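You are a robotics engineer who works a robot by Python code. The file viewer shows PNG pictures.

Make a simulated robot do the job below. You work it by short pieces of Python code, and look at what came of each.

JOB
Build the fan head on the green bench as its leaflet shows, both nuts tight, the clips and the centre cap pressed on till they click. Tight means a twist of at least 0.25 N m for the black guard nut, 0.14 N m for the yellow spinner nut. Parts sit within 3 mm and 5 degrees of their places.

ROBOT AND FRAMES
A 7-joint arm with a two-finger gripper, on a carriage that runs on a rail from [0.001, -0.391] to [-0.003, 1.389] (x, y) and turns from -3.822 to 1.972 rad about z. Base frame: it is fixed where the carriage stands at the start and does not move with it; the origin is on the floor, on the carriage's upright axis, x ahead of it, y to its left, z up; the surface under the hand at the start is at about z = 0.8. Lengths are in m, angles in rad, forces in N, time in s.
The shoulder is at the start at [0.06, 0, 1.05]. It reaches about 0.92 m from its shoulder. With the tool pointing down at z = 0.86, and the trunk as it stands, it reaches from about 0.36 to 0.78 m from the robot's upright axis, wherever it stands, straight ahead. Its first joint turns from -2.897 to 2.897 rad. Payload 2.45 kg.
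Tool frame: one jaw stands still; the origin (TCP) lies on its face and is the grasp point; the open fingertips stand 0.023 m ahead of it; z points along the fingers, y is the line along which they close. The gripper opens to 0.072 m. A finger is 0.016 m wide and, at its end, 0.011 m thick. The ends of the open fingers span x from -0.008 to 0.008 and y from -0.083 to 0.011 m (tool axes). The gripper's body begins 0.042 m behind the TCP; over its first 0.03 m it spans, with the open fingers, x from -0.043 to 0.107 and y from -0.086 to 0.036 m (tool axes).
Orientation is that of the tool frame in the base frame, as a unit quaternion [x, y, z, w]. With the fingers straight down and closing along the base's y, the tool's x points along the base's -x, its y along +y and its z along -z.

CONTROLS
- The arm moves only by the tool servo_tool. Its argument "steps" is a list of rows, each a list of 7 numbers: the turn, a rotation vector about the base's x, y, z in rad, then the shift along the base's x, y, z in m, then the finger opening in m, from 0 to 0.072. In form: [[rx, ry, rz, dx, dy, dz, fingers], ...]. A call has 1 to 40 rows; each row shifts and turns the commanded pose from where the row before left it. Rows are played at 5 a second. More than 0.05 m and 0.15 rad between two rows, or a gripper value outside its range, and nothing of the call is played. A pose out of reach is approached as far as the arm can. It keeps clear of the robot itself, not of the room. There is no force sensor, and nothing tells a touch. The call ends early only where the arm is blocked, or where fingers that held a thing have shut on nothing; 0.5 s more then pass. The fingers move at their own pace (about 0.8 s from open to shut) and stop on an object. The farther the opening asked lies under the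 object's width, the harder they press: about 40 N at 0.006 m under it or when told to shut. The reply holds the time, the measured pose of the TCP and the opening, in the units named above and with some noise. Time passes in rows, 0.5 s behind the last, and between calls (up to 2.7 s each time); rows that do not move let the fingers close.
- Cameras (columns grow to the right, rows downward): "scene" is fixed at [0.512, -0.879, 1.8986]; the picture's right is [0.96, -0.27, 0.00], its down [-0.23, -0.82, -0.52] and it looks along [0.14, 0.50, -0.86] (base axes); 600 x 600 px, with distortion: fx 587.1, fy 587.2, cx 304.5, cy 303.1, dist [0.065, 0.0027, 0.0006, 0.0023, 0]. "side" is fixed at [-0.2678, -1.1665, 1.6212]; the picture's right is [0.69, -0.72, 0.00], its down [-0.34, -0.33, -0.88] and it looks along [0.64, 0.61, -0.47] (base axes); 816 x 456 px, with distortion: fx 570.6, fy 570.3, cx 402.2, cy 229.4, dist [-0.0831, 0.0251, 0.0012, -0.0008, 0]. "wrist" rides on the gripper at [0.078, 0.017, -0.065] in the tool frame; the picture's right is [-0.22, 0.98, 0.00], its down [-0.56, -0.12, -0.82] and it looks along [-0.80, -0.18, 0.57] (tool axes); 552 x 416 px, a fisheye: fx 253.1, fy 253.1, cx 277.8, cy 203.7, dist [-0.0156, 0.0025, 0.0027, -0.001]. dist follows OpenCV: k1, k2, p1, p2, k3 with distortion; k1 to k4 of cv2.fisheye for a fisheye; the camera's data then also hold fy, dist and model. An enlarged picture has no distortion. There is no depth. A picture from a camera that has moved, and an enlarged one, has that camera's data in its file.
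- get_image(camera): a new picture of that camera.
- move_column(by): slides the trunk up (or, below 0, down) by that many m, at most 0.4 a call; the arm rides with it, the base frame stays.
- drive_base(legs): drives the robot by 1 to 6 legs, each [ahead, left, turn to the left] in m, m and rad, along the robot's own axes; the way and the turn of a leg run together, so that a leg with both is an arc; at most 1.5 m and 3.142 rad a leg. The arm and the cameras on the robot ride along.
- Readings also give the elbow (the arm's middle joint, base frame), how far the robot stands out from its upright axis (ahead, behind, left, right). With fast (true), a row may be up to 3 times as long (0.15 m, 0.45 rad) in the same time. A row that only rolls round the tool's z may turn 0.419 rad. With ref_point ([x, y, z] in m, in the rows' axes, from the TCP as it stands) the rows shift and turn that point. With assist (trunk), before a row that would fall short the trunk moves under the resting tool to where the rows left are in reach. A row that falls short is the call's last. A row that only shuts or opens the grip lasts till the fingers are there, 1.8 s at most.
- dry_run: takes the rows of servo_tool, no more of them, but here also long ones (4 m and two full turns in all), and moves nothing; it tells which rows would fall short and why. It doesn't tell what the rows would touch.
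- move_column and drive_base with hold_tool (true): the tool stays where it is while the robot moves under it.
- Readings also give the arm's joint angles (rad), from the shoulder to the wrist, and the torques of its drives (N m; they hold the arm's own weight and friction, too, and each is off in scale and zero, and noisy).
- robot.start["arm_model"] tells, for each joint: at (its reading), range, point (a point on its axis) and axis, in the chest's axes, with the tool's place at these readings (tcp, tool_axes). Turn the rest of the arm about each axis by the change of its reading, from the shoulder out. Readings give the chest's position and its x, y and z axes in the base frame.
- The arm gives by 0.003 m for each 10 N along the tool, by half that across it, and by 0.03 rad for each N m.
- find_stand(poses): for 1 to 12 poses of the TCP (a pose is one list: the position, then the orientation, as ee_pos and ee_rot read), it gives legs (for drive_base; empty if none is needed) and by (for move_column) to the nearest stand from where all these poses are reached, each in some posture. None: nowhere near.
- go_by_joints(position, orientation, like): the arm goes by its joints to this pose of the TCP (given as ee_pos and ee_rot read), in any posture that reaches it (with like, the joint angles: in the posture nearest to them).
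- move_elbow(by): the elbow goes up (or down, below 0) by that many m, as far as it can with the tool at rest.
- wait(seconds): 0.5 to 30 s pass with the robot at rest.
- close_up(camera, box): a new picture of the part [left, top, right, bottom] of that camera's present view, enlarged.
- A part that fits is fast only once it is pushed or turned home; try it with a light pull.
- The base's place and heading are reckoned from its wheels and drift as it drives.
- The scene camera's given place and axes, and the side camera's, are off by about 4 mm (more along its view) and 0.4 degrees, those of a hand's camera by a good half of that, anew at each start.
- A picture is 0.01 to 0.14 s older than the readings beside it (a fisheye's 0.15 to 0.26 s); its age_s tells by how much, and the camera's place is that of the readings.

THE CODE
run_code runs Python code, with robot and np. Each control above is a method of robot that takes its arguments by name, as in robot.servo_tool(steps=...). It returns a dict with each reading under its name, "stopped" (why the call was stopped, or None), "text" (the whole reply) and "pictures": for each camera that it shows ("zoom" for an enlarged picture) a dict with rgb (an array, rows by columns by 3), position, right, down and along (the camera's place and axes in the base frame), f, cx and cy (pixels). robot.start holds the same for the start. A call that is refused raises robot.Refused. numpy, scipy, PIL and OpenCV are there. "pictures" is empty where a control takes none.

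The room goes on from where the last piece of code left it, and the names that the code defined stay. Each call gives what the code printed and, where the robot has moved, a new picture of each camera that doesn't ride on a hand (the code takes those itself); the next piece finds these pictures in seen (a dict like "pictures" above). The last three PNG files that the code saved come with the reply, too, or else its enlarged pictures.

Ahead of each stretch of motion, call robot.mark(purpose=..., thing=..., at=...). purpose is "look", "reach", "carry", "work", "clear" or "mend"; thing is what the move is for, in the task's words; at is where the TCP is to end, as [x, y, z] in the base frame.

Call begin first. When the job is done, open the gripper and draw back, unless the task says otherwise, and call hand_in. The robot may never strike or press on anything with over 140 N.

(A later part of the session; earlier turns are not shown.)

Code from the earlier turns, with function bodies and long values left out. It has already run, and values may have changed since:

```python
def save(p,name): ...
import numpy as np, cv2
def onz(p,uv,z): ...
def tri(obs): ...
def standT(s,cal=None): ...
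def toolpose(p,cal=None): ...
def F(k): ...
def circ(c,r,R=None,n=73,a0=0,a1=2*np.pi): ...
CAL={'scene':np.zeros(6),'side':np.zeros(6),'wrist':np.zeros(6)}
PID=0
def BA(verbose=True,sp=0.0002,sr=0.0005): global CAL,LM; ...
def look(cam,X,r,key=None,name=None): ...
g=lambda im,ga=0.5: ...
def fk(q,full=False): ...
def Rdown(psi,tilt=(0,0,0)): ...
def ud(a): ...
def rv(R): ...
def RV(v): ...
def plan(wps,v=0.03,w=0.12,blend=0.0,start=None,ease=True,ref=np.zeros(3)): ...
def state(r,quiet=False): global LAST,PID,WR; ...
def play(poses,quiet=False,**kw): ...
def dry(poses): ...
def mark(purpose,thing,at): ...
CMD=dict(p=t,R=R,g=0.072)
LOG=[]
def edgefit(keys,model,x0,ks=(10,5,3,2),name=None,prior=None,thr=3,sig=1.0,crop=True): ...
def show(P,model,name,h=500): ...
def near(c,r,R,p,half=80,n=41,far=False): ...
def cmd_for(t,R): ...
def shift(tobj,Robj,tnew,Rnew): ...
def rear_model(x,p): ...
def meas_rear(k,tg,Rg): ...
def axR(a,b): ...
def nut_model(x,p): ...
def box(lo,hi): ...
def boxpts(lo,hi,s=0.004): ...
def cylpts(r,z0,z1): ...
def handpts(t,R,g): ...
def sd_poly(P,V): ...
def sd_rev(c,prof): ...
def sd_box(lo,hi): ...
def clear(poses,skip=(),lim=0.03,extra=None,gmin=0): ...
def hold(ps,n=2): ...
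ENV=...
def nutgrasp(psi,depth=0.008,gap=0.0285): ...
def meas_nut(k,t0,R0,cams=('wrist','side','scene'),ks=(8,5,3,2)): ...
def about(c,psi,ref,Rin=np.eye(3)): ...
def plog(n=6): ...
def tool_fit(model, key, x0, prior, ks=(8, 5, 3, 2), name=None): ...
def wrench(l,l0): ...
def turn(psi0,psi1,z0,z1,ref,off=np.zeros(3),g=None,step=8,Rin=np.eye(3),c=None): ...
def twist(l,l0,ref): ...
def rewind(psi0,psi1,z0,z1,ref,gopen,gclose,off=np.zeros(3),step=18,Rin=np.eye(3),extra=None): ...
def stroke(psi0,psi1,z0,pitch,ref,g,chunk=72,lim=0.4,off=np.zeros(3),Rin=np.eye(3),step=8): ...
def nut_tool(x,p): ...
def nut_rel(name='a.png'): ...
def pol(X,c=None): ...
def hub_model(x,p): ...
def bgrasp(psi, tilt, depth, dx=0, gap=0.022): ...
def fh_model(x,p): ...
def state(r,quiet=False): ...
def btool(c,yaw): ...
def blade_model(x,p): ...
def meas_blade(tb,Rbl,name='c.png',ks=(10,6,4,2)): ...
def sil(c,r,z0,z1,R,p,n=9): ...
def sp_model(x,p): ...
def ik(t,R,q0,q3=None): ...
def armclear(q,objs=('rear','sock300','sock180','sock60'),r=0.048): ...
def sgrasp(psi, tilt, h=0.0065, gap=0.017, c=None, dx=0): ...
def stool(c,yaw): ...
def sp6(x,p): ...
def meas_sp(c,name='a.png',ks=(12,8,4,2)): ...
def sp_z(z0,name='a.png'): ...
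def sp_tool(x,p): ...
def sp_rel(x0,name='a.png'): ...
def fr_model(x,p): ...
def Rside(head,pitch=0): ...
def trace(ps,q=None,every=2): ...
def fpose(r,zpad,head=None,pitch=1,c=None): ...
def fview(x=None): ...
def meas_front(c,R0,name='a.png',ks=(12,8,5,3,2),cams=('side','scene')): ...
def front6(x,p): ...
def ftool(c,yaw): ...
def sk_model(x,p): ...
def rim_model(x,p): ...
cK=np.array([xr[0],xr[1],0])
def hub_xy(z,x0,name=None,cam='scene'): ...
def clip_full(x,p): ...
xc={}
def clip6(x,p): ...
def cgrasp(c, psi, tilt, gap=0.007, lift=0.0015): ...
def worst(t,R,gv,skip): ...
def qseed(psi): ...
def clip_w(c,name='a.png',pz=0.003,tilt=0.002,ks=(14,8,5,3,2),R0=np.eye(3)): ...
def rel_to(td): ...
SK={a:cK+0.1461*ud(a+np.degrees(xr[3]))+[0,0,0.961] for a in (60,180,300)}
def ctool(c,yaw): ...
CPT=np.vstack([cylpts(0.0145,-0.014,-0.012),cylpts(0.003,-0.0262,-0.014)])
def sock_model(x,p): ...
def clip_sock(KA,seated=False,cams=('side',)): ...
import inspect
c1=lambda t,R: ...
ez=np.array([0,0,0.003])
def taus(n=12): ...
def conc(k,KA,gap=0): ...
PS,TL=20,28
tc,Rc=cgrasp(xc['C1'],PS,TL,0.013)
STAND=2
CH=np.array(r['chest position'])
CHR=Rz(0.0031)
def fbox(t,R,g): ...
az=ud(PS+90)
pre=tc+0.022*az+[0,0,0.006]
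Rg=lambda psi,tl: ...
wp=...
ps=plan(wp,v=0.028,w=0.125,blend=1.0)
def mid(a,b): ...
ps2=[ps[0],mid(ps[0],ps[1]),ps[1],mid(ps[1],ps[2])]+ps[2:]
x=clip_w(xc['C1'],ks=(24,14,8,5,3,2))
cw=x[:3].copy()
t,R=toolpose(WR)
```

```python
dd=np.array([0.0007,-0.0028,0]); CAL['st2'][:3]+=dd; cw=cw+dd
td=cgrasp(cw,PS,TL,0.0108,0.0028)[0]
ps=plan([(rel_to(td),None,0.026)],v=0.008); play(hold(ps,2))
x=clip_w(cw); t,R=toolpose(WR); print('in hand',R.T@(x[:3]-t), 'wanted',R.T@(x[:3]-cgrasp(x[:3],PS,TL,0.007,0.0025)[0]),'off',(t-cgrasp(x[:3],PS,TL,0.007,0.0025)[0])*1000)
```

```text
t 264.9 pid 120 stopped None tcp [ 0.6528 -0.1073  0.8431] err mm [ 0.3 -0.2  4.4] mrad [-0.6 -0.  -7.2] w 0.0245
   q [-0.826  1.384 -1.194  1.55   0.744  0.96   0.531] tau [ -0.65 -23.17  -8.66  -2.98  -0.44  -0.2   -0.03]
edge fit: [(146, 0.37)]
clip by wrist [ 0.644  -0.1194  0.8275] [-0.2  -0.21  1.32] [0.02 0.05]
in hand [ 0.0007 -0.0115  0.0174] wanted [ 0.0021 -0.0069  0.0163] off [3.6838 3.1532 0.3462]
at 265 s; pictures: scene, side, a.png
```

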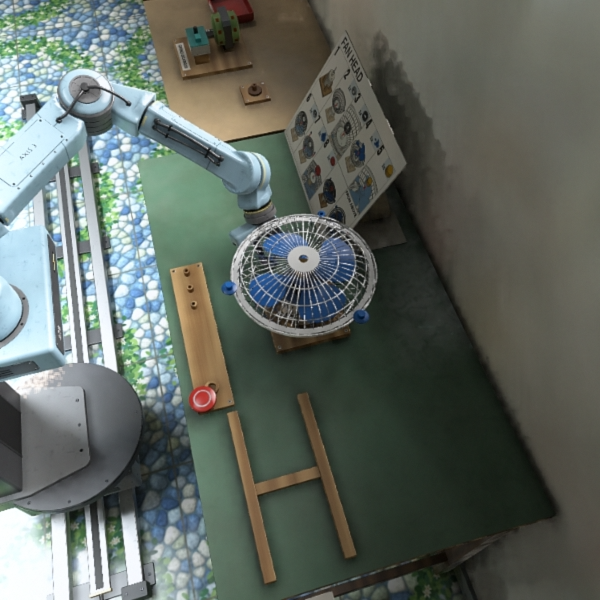

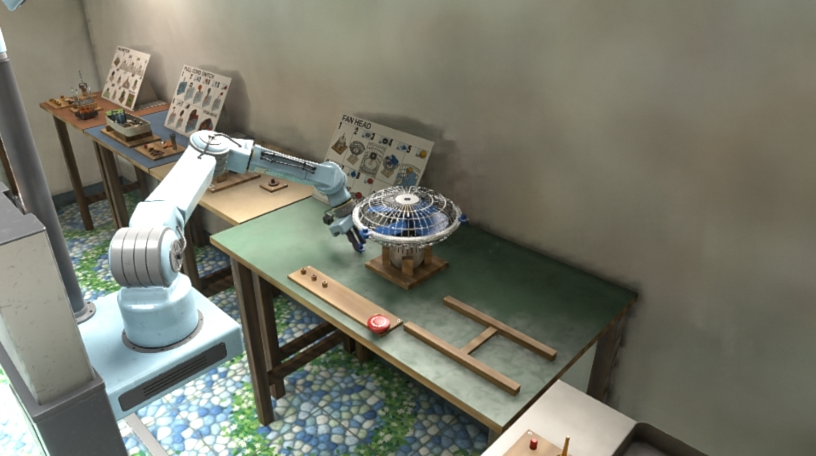

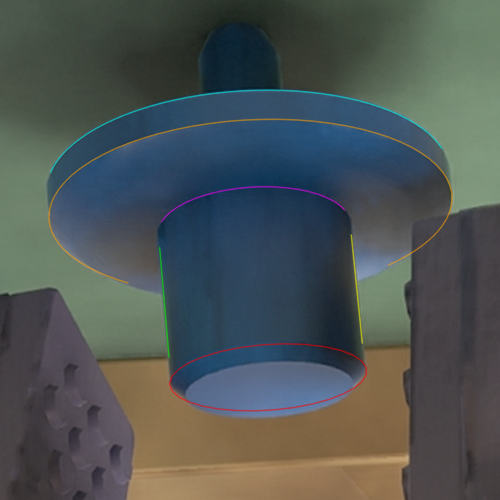

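```python
p0=CMD['p'].copy();R0=CMD['R'].copy(); d=-0.0039*R0[:,1]-0.001*az
mark('reach','clip',t+d)
play([(p0+d*0.6,R0,0.0215),(p0+d,R0,0.018),(p0+d,R0,0.018),(p0+d,R0,0.005),(p0+d,R0,0.005),(p0+d,R0,0.005)])
x=clip_w(x[:3],tilt=0.05); t,R=toolpose(WR); c_in=(R.T@(x[:3]-t),R.T@axR(x[3],x[4])); print(c_in[0])
c0=x[:3].copy(); ENV.pop('C1',None)
KA=60; YC=-24; held=c_in[0]+CPT@c_in[1].T
W=[(c0+0.004*az+[0,0,0.007],0),(c0+0.04*ud(100)+[0,0,0.04],-2),(c0+0.058*ud(80)+[0,0,0.11],-8),(cK+0.19*ud(84)+[0,0,0.992],-16),(SK[KA]+[-0.012,0.022,0.046],-22),(SK[KA]+[0,0,0.0335],YC)]
ps=plan([(*ctool(c-ez,y),0.005) for c,y in W],v=0.025,blend=0.7)
clear([(p+ez,R_,g_) for p,R_,g_ in ps],gmin=0.012,extra=held,lim=0.06); trace(ps); dry(ps);
```

```text
t 266.5 pid 121 stopped None tcp [ 0.6503 -0.1102  0.8423] err mm [ 1.1 -0.9  3.6] mrad [-1.3  1.6 -9.1] w 0.0123
   q [-0.827  1.379 -1.19   1.564  0.749  0.949  0.524] tau [ -0.33 -22.89  -8.46  -3.19  -0.44  -0.19  -0.04]
edge fit: [(97, 0.7)]
clip by wrist [ 0.6453 -0.1208  0.8264] [ 1.22 -1.36 -1.18] [-1.84  2.83]
[ 0.0011 -0.0073  0.0176]
clear: table/held 4.2@0, sock60/held 6.5@14, rear/held 7.5@14, front/held 10.1@14, front/mov 15.6@14, rear/box 18.5@0, table/fix 22.5@0, table/mov 22.7@0, front/fix 23.8@14, front/box 23.9@0, sock60/fix 24.8@14, sock60/mov 25.0@14, rear/mov 25.5@14, rear/flange 27.8@0, rear/fix 28.2@14, front/flange 33.2@0, rear/body 44.3@1, table/cam 45.4@0, front/body 49.7@1, base/held 51.6@0, base/mov 52.8@0, rear/wrist 59.6@0 | rows 15
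0 [-0.8   1.33 -1.13  1.56  0.7   0.93  0.55] 0.0 0.0 [ 0.624 -0.031  1.007]
2 [-0.8   1.21 -1.03  1.54  0.48  0.93  0.72] 0.0 0.0 [ 0.625 -0.009  1.034]
4 [-0.76  1.1  -0.93  1.48  0.23  1.    0.92] 0.0 0.0 [0.635 0.01  1.074]
6 [-0.71  1.03 -0.85  1.37  0.01  1.15  1.06] 0.0 0.0 [0.653 0.019 1.116]
8 [-0.6   1.02 -0.77  1.16 -0.16  1.35  1.11] 0.0 0.0 [0.688 0.013 1.151]
10 [-0.47  1.06 -0.69  0.92 -0.3   1.57  1.11] 0.0 0.0 [ 0.724 -0.005  1.175]
12 [-0.32  1.16 -0.63  0.63 -0.43  1.8   1.06] 0.0 0.0 [ 0.76  -0.037  1.182]
14 [-0.25  1.21 -0.57  0.51 -0.5   1.87  1.06] 0.0 0.0 [ 0.772 -0.055  1.173]
every row is in reach
at 267 s; pictures: scene, side, a.png
```

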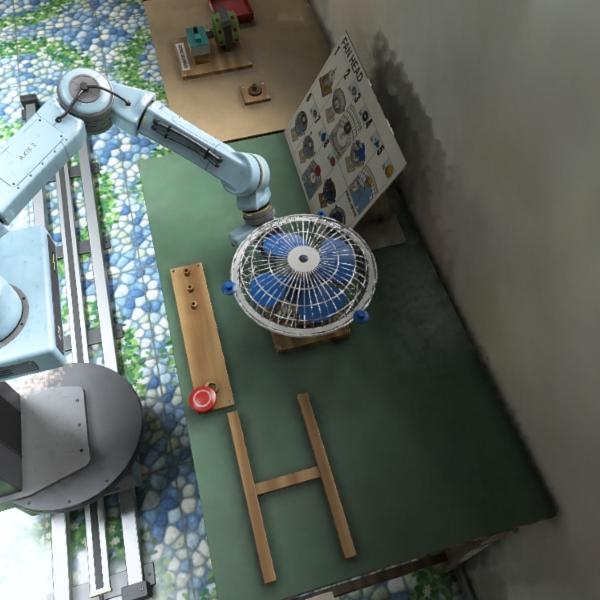

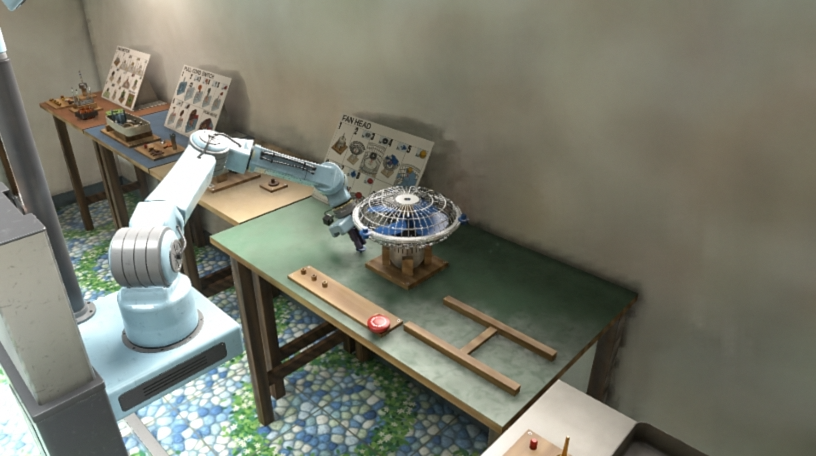

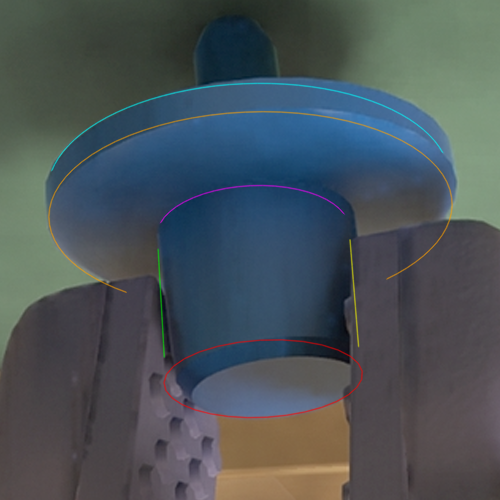

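```python
ci=t+R@np.array([0.0015,-0.0061,0.017])
u0=np.array([0,0,1.])+0.04*ud(PS)+0.04*az; R00=RV(np.cross([0,0,1],u0/np.linalg.norm(u0)))
x=clip_w(ci,tilt=0.1,R0=R00,ks=(14,10,8,5,3,2)); c_in=(R.T@(x[:3]-t),R.T@axR(x[3],x[4])); print(c_in[0])
c0=x[:3].copy(); held=c_in[0]+CPT@c_in[1].T
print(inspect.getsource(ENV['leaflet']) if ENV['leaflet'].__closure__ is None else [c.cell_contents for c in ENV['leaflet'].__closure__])
te,Re=ctool(SK[KA]+[0,0,0.0141],YC); H=handpts(te,Re,0.012); print({k:round(float(ENV['leaflet'](v).min()),3) for k,v in H.items()}, np.degrees(np.arccos(-Re[2,2])), H['cam'].mean(0))
print({k:v for k,v in LM.items() if k.startswith('L')})
```

```text
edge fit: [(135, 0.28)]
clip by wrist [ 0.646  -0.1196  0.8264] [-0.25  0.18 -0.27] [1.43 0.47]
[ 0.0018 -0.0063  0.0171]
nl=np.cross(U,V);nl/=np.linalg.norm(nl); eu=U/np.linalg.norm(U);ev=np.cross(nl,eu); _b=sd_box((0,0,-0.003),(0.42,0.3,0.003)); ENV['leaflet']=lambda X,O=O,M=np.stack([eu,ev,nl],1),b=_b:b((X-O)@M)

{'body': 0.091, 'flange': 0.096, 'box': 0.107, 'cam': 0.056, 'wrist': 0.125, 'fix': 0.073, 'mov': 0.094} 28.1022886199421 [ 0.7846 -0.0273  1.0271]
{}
at 267 s; pictures: a.png
```

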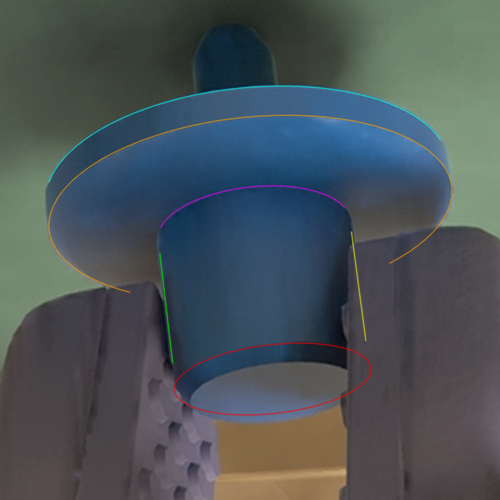

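```python
YC=-23
W=[(c0+0.004*az+[0,0,0.008],0),(c0+0.04*ud(100)+[0,0,0.04],-2),(c0+0.058*ud(80)+[0,0,0.11],-8),(cK+0.19*ud(84)+[0,0,0.992],-16),(SK[KA]+[-0.014,0.022,0.046],-21),(SK[KA]+[0,0,0.0335],YC)]
ps=plan([(*ctool(c-ez,y),0.005) for c,y in W],v=0.025,blend=0.7)
clear([(p+ez,R_,g_) for p,R_,g_ in ps],gmin=0.012,extra=held); trace(ps,every=7)
assert 'every row' in dry(ps)['text']
mark('carry','clip',ctool(SK[KA]+[0,0,0.0141],YC)[0])
play(hold(ps,2)); Lfree=LOG[-1]
x,d=clip_sock(KA)
```

```text
clear: table/held 6.3@0, sock60/held 6.5@13, rear/held 7.5@13, front/held 10.1@13, front/mov 14.5@13, rear/box 21.9@0, front/fix 23.2@13, table/mov 24.2@0, rear/mov 24.2@13, sock60/mov 24.4@13, table/fix 24.6@0, sock60/fix 24.8@13, front/box 27.3@0, rear/fix 27.5@13 | rows 14
0 [-0.82  1.33 -1.13  1.58  0.71  0.88  0.58] 0.0 0.0 [ 0.618 -0.027  1.006]
7 [-0.66  1.02 -0.81  1.25 -0.14  1.24  1.17] 0.0 0.0 [0.672 0.023 1.139]
13 [-0.3   1.17 -0.6   0.64 -0.47  1.73  1.14] 0.0 0.0 [ 0.763 -0.045  1.168]
every row is in reach
t 269.9 pid 122 stopped None tcp [ 0.7603 -0.1324  1.0105] err mm [-0.8 -2.1  2.8] mrad [-1.1  2.3 -2. ] w 0.0123
   q [-0.415  1.33  -1.347  0.635  0.169  1.873  0.838] tau [ -0.66 -27.75  -5.53  -3.7   -0.52  -0.2   -0.04]
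edge fit: [(99, 0.27)]
edge fit: [(110, 0.7), (122, 0.53)]
socket seen off [ 0.07 -1.77 -0.39] tip-socket [-1.21 -1.9   6.99] gap 19.08 tilt [0.6 1. ] slid in hand [-0.1  -1.13 -0.53]
at 270 s; pictures: scene, side, a.png
```

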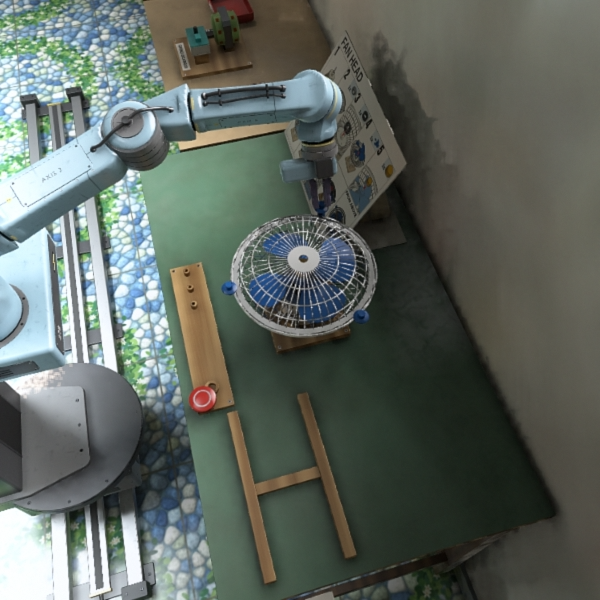

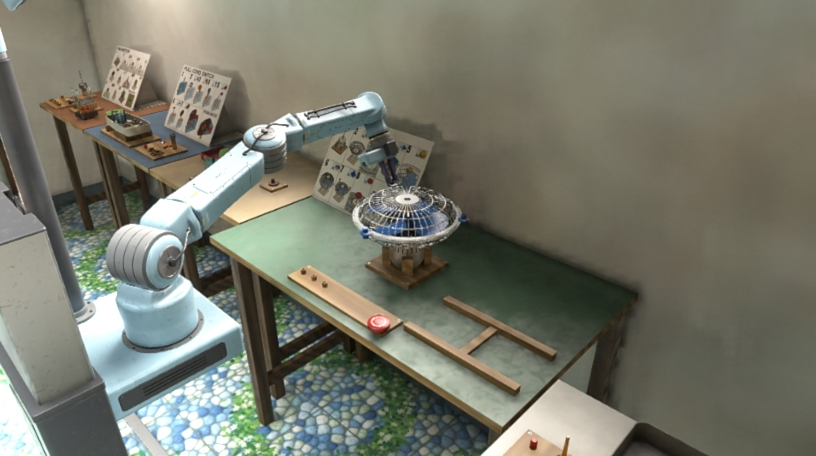

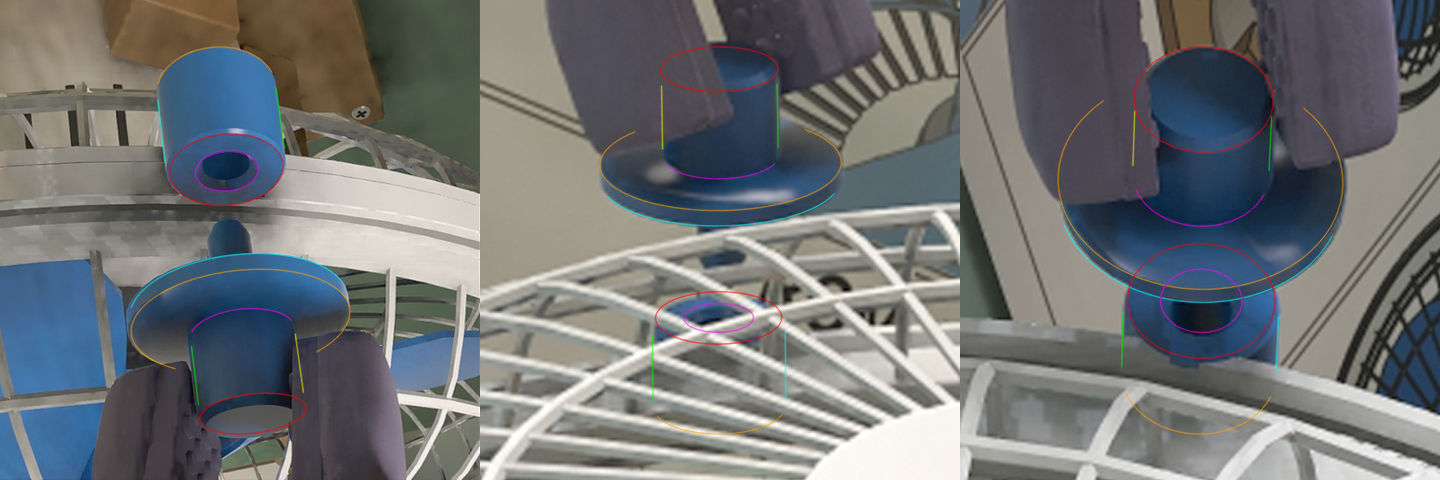

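```python
print(SK[60],SK[180],SK[300],[pol(SK[a],cK) for a in SK])
p=F('scene%d_K'%PID)
y=edgefit([p],lambda x,p:[near(np.r_[x,0.9612],0.0076,None,p,110,41),near(np.r_[x,0.9612],0.0042,None,p,70,21)]+sil(np.r_[x,0.9612],0.008,-0.001,-0.006,None,p),SK[60][:2]+[0,-0.0008],ks=(6,4,3,2),thr=2,name='b.png'); print((y-SK[60][:2])*1000)
SK[60][:2]=y
x,d=clip_sock(KA,cams=('side','scene'))
```

```text
[ 0.7544 -0.1371  0.9612] [ 0.5358 -0.2645  0.9612] [ 0.7554 -0.3902  0.9612] [array([146.1,  60.2, 961.2]), array([146.1, 180.2, 961.2]), array([146.1, 300.2, 961.2])]
edge fit: [(60, 0.28)]
[-0.1137 -0.5236]
edge fit: [(99, 0.25)]
edge fit: [(111, 0.88), (121, 0.34), (123, 0.63)]
socket seen off [ 0.15 -1.42 -0.52] tip-socket [-0.73 -1.18  7.12] gap 19.22 tilt [-0.   0.1] slid in hand [ 0.07 -0.98 -0.53]
at 270 s; pictures: b.png, a.png
```

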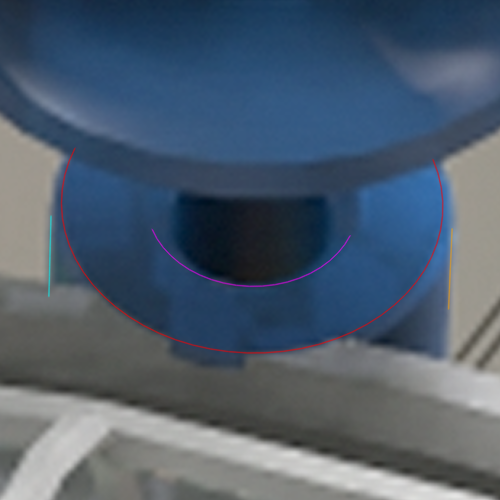

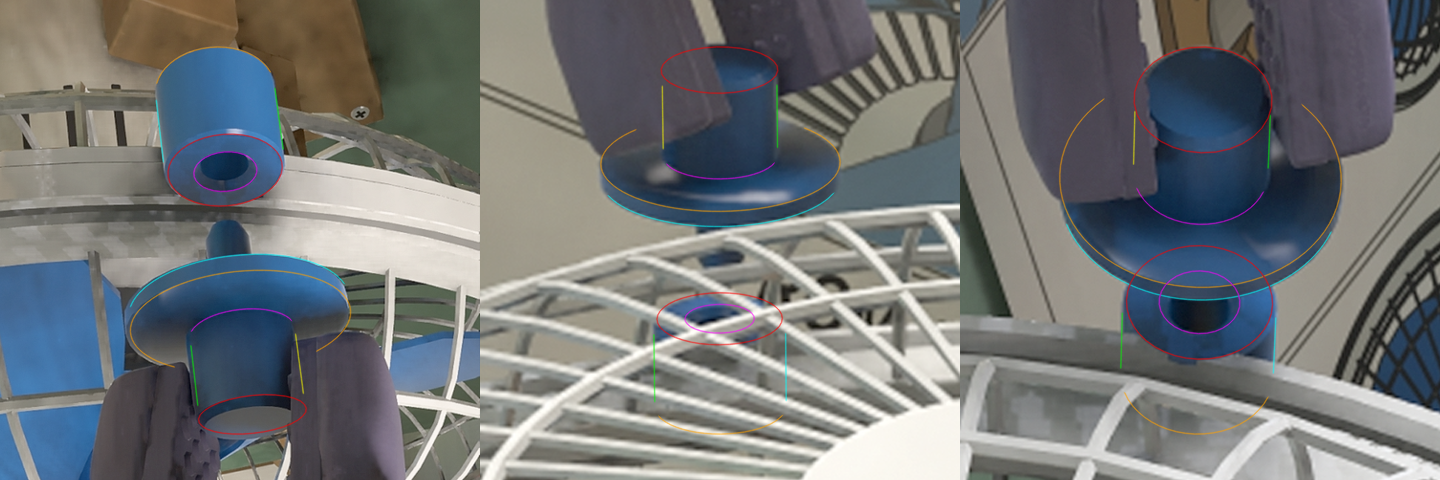

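```python
t,R=toolpose(WR); c_in=(c_in[0]+R.T@np.array([0,-0.0008,-0.0005]),c_in[1])
p0=CMD['p'].copy(); dl=np.array([0.0006,0.0009,0])
ps=plan([(p0+dl-[0,0,0.004],None,None),(p0+dl-[0,0,0.0135],None,None)],v=0.003,blend=0.4); play(hold(ps,2))
print(wrench(LOG[-1],Lfree)); x,d=clip_sock(KA,True,cams=('side','scene'))
```

```text
t 271.8 pid 123 stopped None tcp [ 0.762  -0.1311  0.9972] err mm [ 0.3 -1.7  3. ] mrad [-1.3  3.6 -2.2] w 0.0123
   q [-0.412  1.349 -1.339  0.628  0.18   1.859  0.855] tau [  0.53 -27.4   -5.45  -4.26  -0.54  -0.36  -0.04]
[13.8926  0.1114  1.2211  0.032   2.0435 -1.093 ]
edge fit: [(39, 0.25)]
edge fit: [(127, 0.58), (93, 0.73), (119, 0.28)]
socket seen off [ 0.12 -0.5  -0.28] tip-socket [ 0.69 -0.25 -6.27] gap 5.83 tilt [ 0.  -0.2] slid in hand [-0.15  0.27  0.16]
at 272 s; pictures: scene, side, a.png
```

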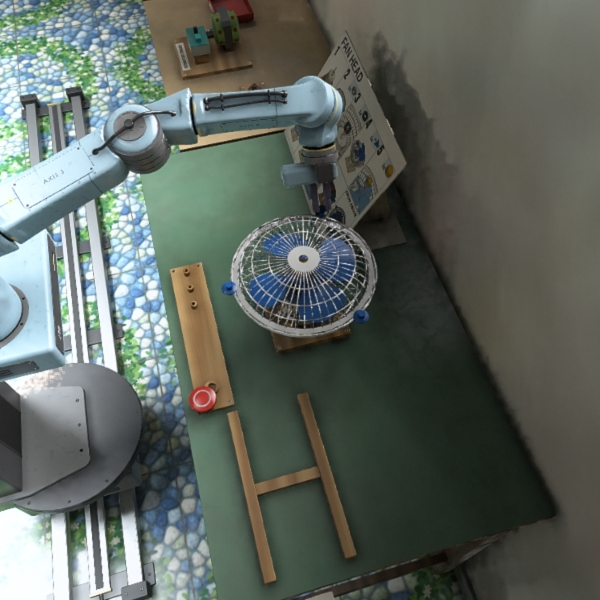

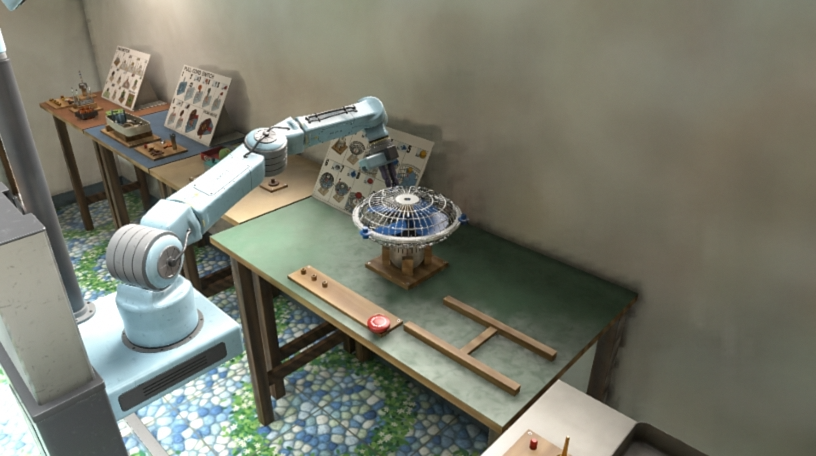

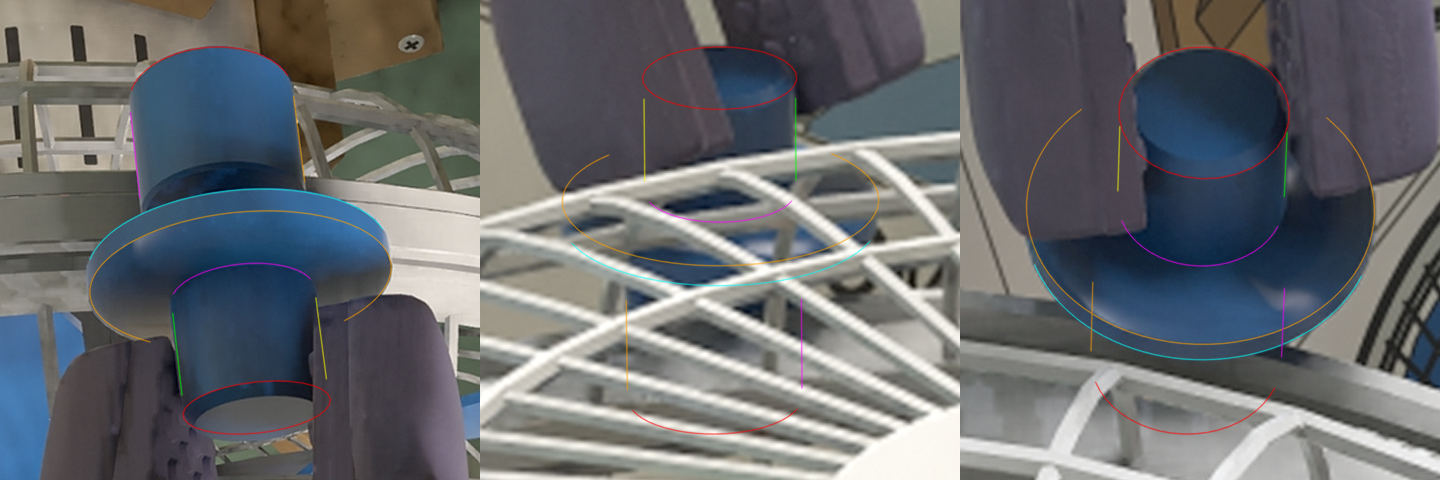

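```python
conc('w%d_K'%PID,60,0.0058)
Lf2=LOG[-1]; pn=CMD['p']+[-0.0007,0.0002,-0.0058]
mark('work','clip',toolpose(WR)[0]-[0,0,0.0058])
play(hold(plan([(pn-[0,0,0.0078],None,None)],v=0.0028),2))
print(wrench(LOG[-1],Lfree),wrench(LOG[-1],Lf2)); x,d=clip_sock(KA,True,cams=('scene',)); conc('w%d_K'%PID,60)
```

```text
w123_K dir [ 0.96 -0.28  0.  ] clip-socket lateral, z [0.71 0.11]
t 273.7 pid 124 stopped None tcp [ 0.761  -0.1307  0.9918] err mm [ 0.1 -1.4 11.2] mrad [-6.2 -0.7 -0.7] w 0.0123
   q [-0.428  1.353 -1.337  0.661  0.194  1.822  0.867] tau [ -0.54 -18.99  -2.48  -1.46   0.34   0.65  -0.05]
[ -7.1974  -0.9493 -13.7265  -0.0867  -0.7443   0.4124] [-20.119   -0.9519 -14.6866  -0.1138  -2.6309   1.4341]
edge fit: [(29, 0.2)]
edge fit: [(123, 0.59), (113, 0.37)]
socket seen off [ 0.01 -0.66  0.04] tip-socket [  0.07  -0.15 -12.09] gap 0.01 tilt [-0.3  0.3] slid in hand [-0.16  0.06  0.05]
w124_K dir [ 0.96 -0.27  0.  ] clip-socket lateral, z [-0.06  0.03]
at 274 s; pictures: scene, side, a.png
```

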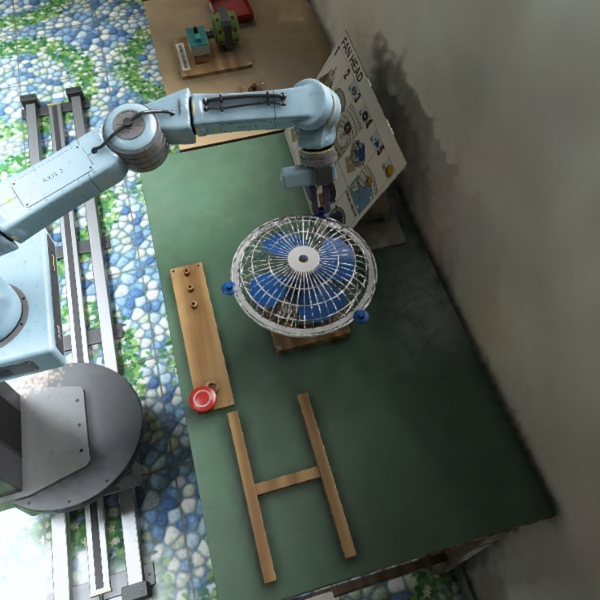

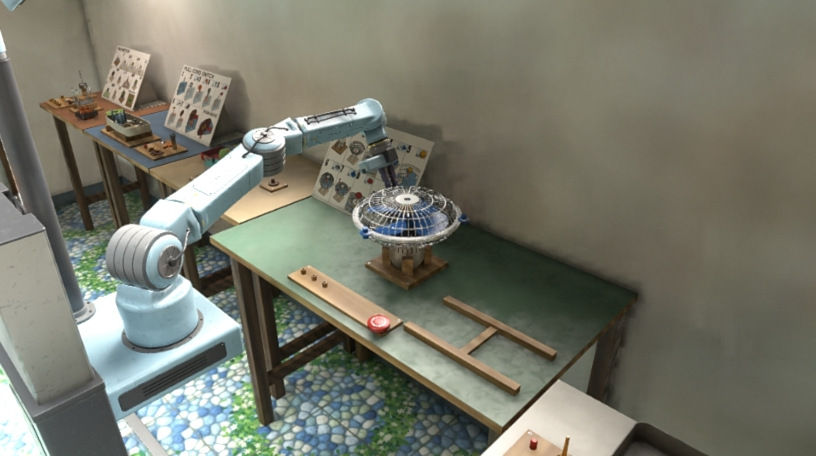

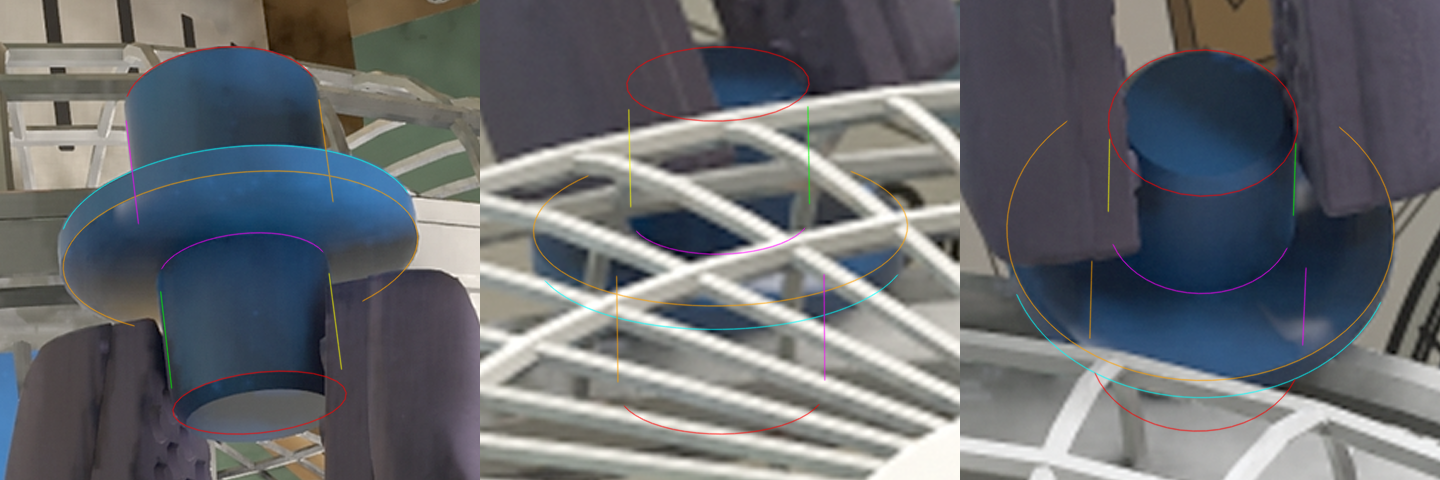

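```python
R0=CMD['R'].copy()
play([(pn+[0,0,h/1000],R0,0.005) for h in (-10,-12,-12)],True); print(wrench(LOG[-1],Lfree))
play(hold([(pn+[0,0,h/1000],R0,0.005) for h in (-10,-7,-4,-1.5,0.2,1.3,1.9)],2))
print(wrench(LOG[-1],Lfree),wrench(LOG[-1],Lf2)); x,d=clip_sock(KA,True,cams=('scene',)); conc('w%d_K'%PID,60)
```

```text
[-11.1255  -1.5451 -21.5233  -0.1308  -1.2309   0.6449]
t 276.3 pid 126 stopped None tcp [ 0.7606 -0.1314  0.9917] err mm [-0.3 -2.2  1.4] mrad [ 0.2 -0.7 -6.5] w 0.0123
   q [-0.424  1.349 -1.332  0.66   0.19   1.829  0.869] tau [  0.3  -32.21  -7.31  -4.48  -1.08  -0.56  -0.01]
[ 5.4842 -0.5882  7.486   0.1591  0.8202 -0.473 ] [-7.4641 -0.5529  6.4917  0.1245 -1.0761  0.5386]
edge fit: [(30, 0.27)]
edge fit: [(125, 0.39), (69, 0.82)]
socket seen off [0.23 0.74 1.21] tip-socket [ -0.49  -1.12 -12.84] gap -0.74 tilt [-0.1 -0.1] slid in hand [0.04 0.9  0.58]
w126_K dir [ 0.96 -0.28  0.  ] clip-socket lateral, z [-0.19 -0.04]
at 276 s; pictures: scene, side, a.png
```

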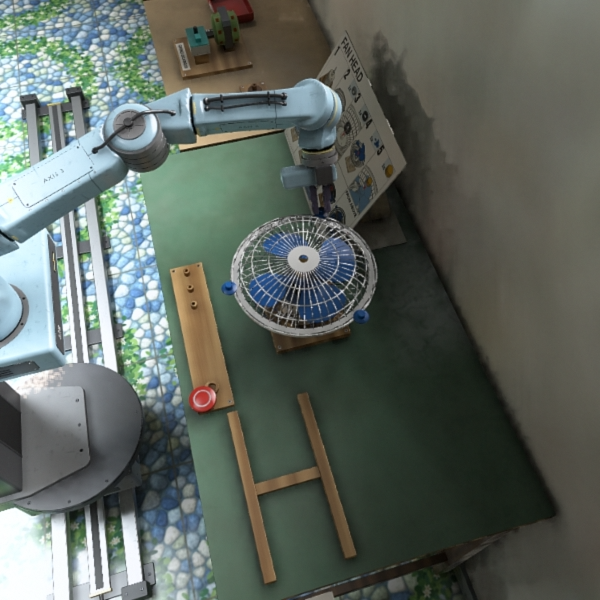

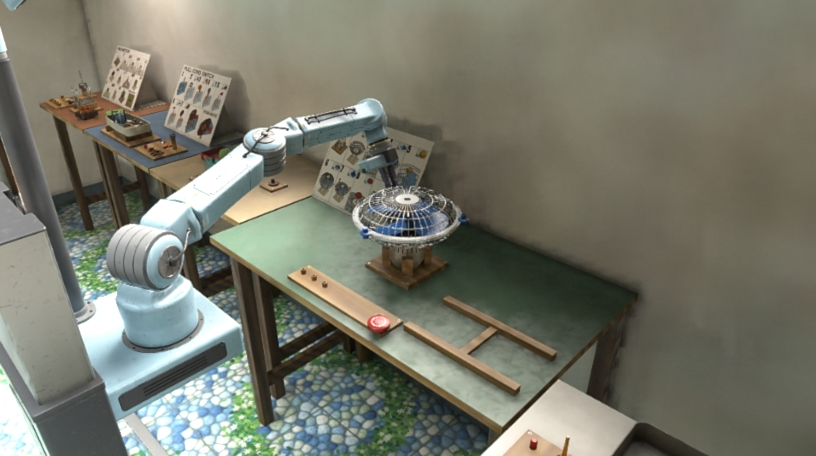

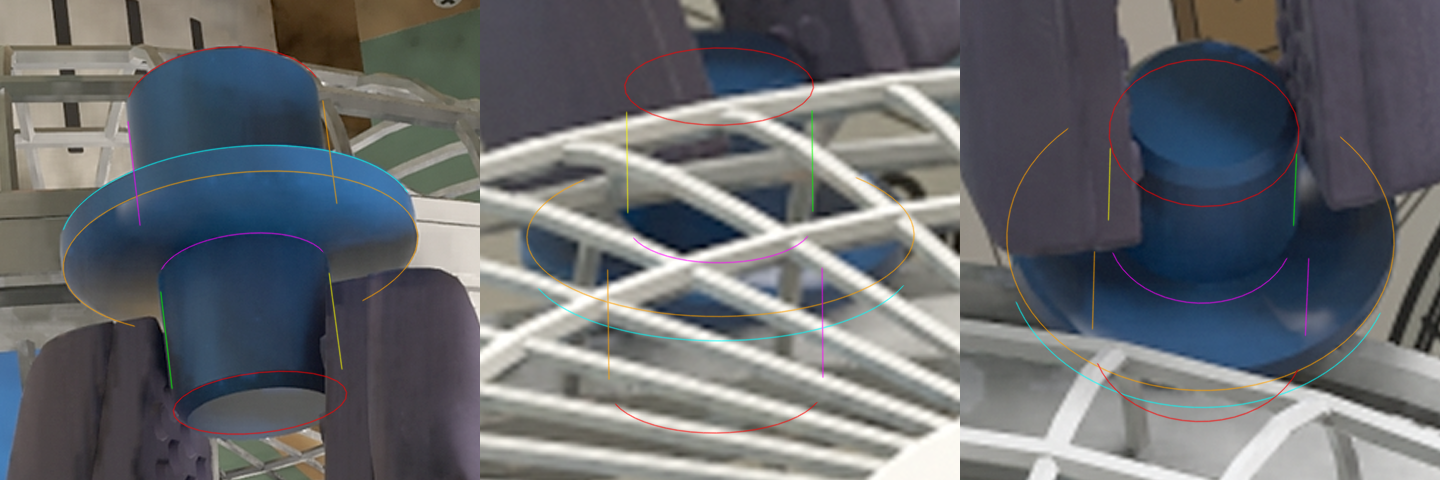

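```python
def force(l,l0,pt=np.array([0.002,-0.006,0.02])):
    p,R,P,A=fk(l['q'],True); J=np.cross(A,p+R@pt-P); s=np.array([.5,.5,.4,.4,.25,.25,.2])
    return np.linalg.lstsq(J/s[:,None],(l['tau']-l0['tau'])/s,rcond=None)[0].round(1)
LP={l['pid']:l for l in LOG}
for a,b in ((100,99),(102,99),(104,105),(104,101),(111,110),(113,110),(114,116),(115,116),(115,112),(124,123),(125,123),(126,122),(126,123)): print(a,b,force(LP[a],LP[b]))
cR=LM['RC'].copy()
for cam in ('side','scene'): save(g(look(cam,cR-[0,0,0.008],0.04,'%s_cap2'%cam)['rgb']) if False else look(cam,cR-[0,0,0.008],0.04,'%s_cap2'%cam),cam+'_c.png')
```

```text
100 99 [-2.2  1.9 -8.8]
102 99 [ -1.5  -0.7 -17.8]
104 105 [1.5 0.3 3.7]
104 101 [1.1 0.2 3.5]
111 110 [-12.6  -5.5 -18.6]
113 110 [ -8.7  -3.6 -19.3]
114 116 [2.4 0.6 0.6]
115 116 [1.6 0.5 1. ]
115 112 [-0.4 -1.6  1.7]
124 123 [ -5.6   0.1 -12.1]
125 123 [ -6.9  -0.4 -19.3]
126 122 [ 0.6 -0.7  6.6]
126 123 [-2.   0.3  7.5]
at 276 s; pictures: side_c.png, scene_c.png
```

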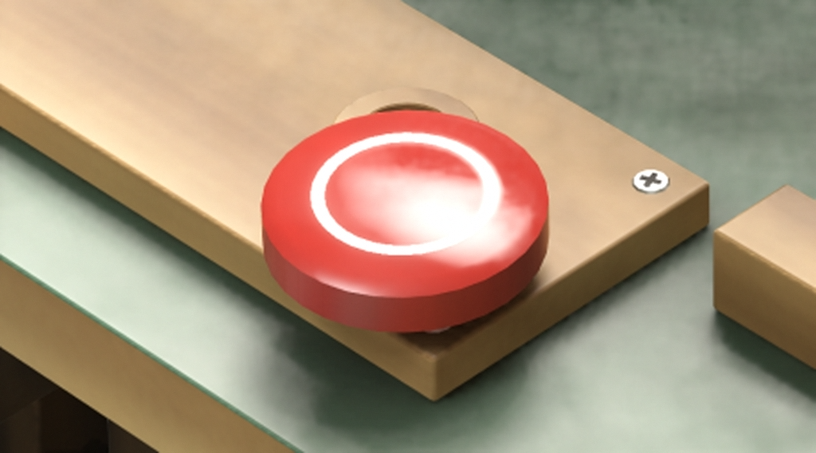

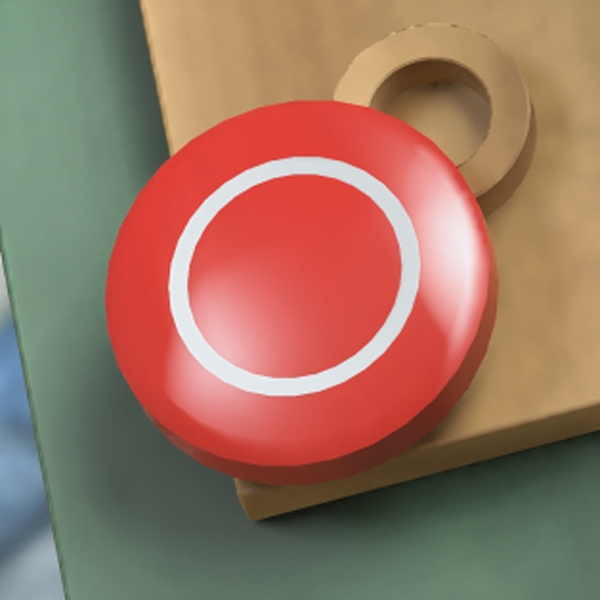

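```python
def cap_full(x,p):
    c=x[:3];R=axR(x[3],x[4]);u=R[:,2]; r,h,r1,h1,r2,h2=x[5:11]
    return [near(c,r,R,p,179,81),near(c-u*h,r,R,p,75,41),circ(c+u*h1,r1,R,41),circ(c+u*h2,r2,R,41)]
ps_,pc_=F('side_cap2'),F('scene_cap2')
X,e=tri([(ps_,(405,206)),(pc_,(297,283))]); print(X,e)
X1,e=tri([(ps_,(406,193)),(pc_,(294.5,276))]); print(X1,e)
xk=edgefit([ps_,pc_],cap_full,np.r_[X,0,0,0.0255,0.007,0.0168,0.0022,0.0143,0.0026],ks=(8,5,3,2),name='a.png',thr=1.5); print(xk,np.degrees(xk[3:5]))
print(onz(pc_,(432,113),0.817),np.linalg.norm(onz(pc_,(492,113),0.817)-onz(pc_,(370,113),0.817))/2)
```

```text
[ 0.4374 -0.4096  0.825 ] [0. 0.]
[ 0.4375 -0.4099  0.828 ] [0. 0.]
edge fit: [(183, 0.41), (204, 0.23)]
[ 0.4375 -0.4096  0.8258  0.0263 -0.0303  0.026   0.008   0.017   0.0022  0.0144  0.0021] [ 1.5049 -1.734 ]
[ 0.4593 -0.3865  0.817 ] 0.00841562985909188
at 276 s; pictures: a.png
```

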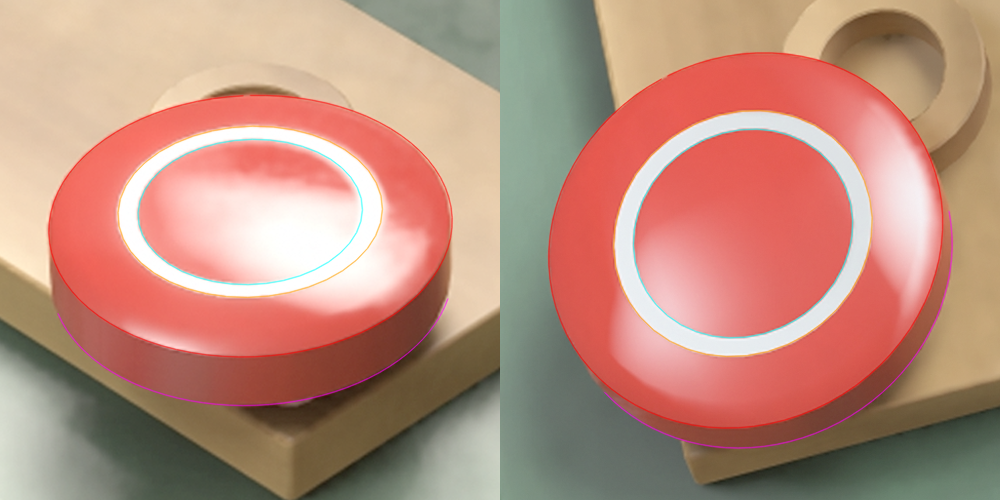

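```python
ENV['clip60']=sd_rev(SK[60],[(0.0145,0.9612),(0.0145,0.964),(0.007,0.964),(0.007,0.9763)])
SK[180]=SK[180]+[0.0001,-0.0005,0.0001]
def armclear(ps,q=None,f=1.0):
    q=LOG[-1]['q'].copy() if q is None else q; Rs,ts=standT(STAND); best={}
    for i,(t,R,_) in enumerate(ps):
        q,e1,e2=ik(Rs@t+ts,Rs@R,q,q[2]*f); P=fk(q,True)[2]@CHR.T+CH
        X=np.vstack([np.linspace(P[1],P[3],20)[8:],np.linspace(P[3],P[5],20)])
        for o,fn in ENV.items():
            d=fn(X).min()-0.07
            if d<best.get(o,(0.1,))[0]: best[o]=(round(float(d),3),i)
    print('arm',best,'elbow',P[3],q.round(2)); return q
p0=CMD['p'].copy();R0=CMD['R'].copy(); az=ud(87)
rel=[(pn,R0,0.018),(pn,R0,0.018),(pn+0.0018*R0[:,1],R0,0.018),(pn+0.0035*R0[:,1]+0.001*az+[0,0,0.001],R0,0.021)]
c2=SK[180]+[0,0,0.0141]; PS=95; R2=Rdown(PS); t2=c2+0.013*ud(PS)+[0,0,0.023-0.0112+0.0025]
wp=[(rel[-1][0]+0.012*ud(80)+[0,0,0.03],R0,0.026),(np.array([0.72,-0.125,1.048]),Rg(12,22),0.026),(np.array([0.60,-0.19,1.055]),Rg(65,8),0.026),(*c1(t2+[0.004,0.005,0.04]-ez,Rdown(PS-3)),0.026),(*c1(t2+[0,0,0.019]-ez,R2),0.026)]
ps=plan(wp,v=0.028,w=0.135,blend=0.7,start=rel[-1])
clear([(p+ez,a,b) for p,a,b in rel+ps]); clear([(p+ez,a,b) for p,a,b in ps[2:]]); armclear(ps); dry(rel+ps);
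```

```text
clear: clip60/fix -0.7@0, front/mov 2.9@0, clip60/mov 2.9@2, rear/mov 4.8@0, sock60/fix 5.5@0, sock60/mov 5.6@2, clip180/fix 10.9@20, rear/fix 11.4@0, clip180/mov 11.4@20, front/fix 13.9@0, sock180/fix 24.2@20, sock180/mov 24.3@20 | rows 21
clear: clip180/fix 10.9@14, clip180/mov 11.4@14, front/mov 16.6@14, front/fix 18.6@14, rear/fix 23.7@14, rear/mov 23.7@14, sock180/fix 24.2@14, sock180/mov 24.3@14 | rows 15
arm {} elbow [0.3586 0.0066 1.2851] [-0.58  0.93 -1.31  1.85  0.58  1.42 -1.56]
every row is in reach
at 276 s; pictures: scene, side
```

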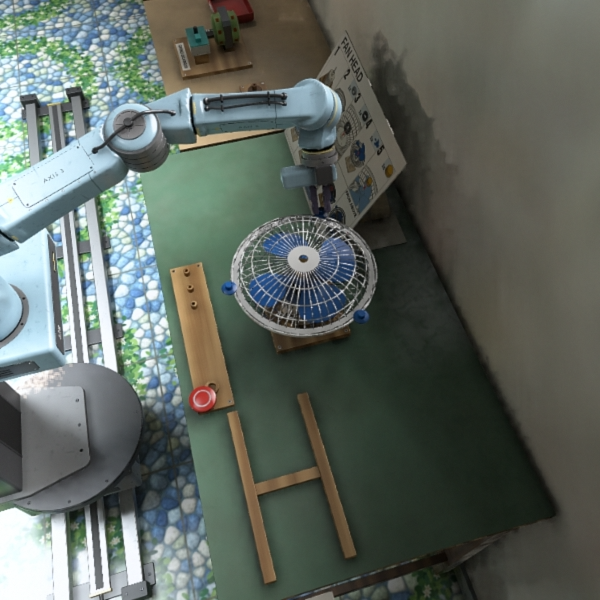

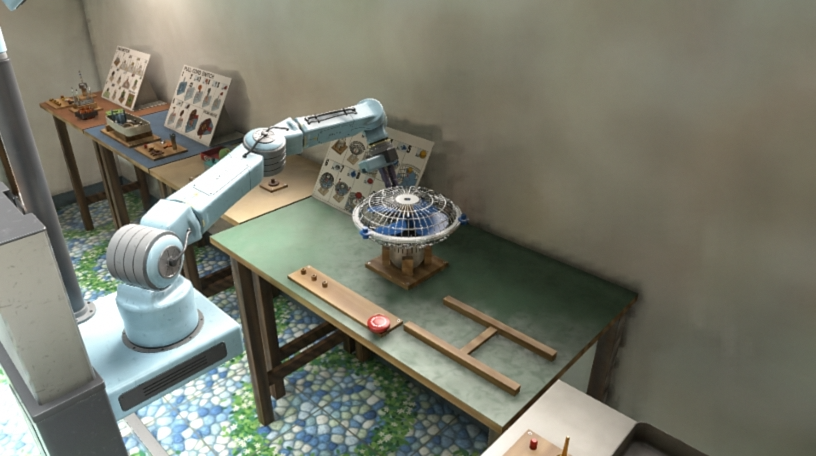

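```python
mark('clear','clip',wp[0][0]); play(rel+ps[:2],True)
mark('reach','clip',t2); play(hold(ps[2:],2))
x=clip_w(c2,ks=(20,14,8,5,3,2)); cw=x[:3].copy()
t,R=toolpose(WR)
for cam in ('side','scene'): look(cam,(t+c2)/2-[0,0,0.01],0.045,'%s%d_T'%(cam,PID)); look(cam,SK[60]+[0,0,0.005],0.03,'%s%d_K'%(cam,PID))
show(['side%d_T'%PID,'scene%d_T'%PID],lambda p:fbox(t,R,LOG[-1]['w'])+clip6(np.r_[c2,0,0],p),'b.png',h=600)
show(['side%d_K'%PID,'scene%d_K'%PID],lambda p:clip6(np.r_[SK[60]+[0,0,0.0141],0,0],p),'c.png',h=400)
```

```text
t 281.6 pid 128 stopped None tcp [ 0.5351 -0.2518  1.0078] err mm [ 0.5 -1.6  2.2] mrad [-0.  -2.2 -3.1] w 0.0258
   q [-0.318  0.616 -0.771  1.848  0.26   1.049 -1.07 ] tau [ -0.77 -17.03  -4.38  -9.33  -0.24   0.02   0.05]
edge fit: [(152, 0.46)]
clip by wrist [ 0.5355 -0.2651  0.9759] [-0.39 -0.1   0.48] [-0.02  0.03]
at 282 s; pictures: scene, side, a.png, b.png, c.png
```

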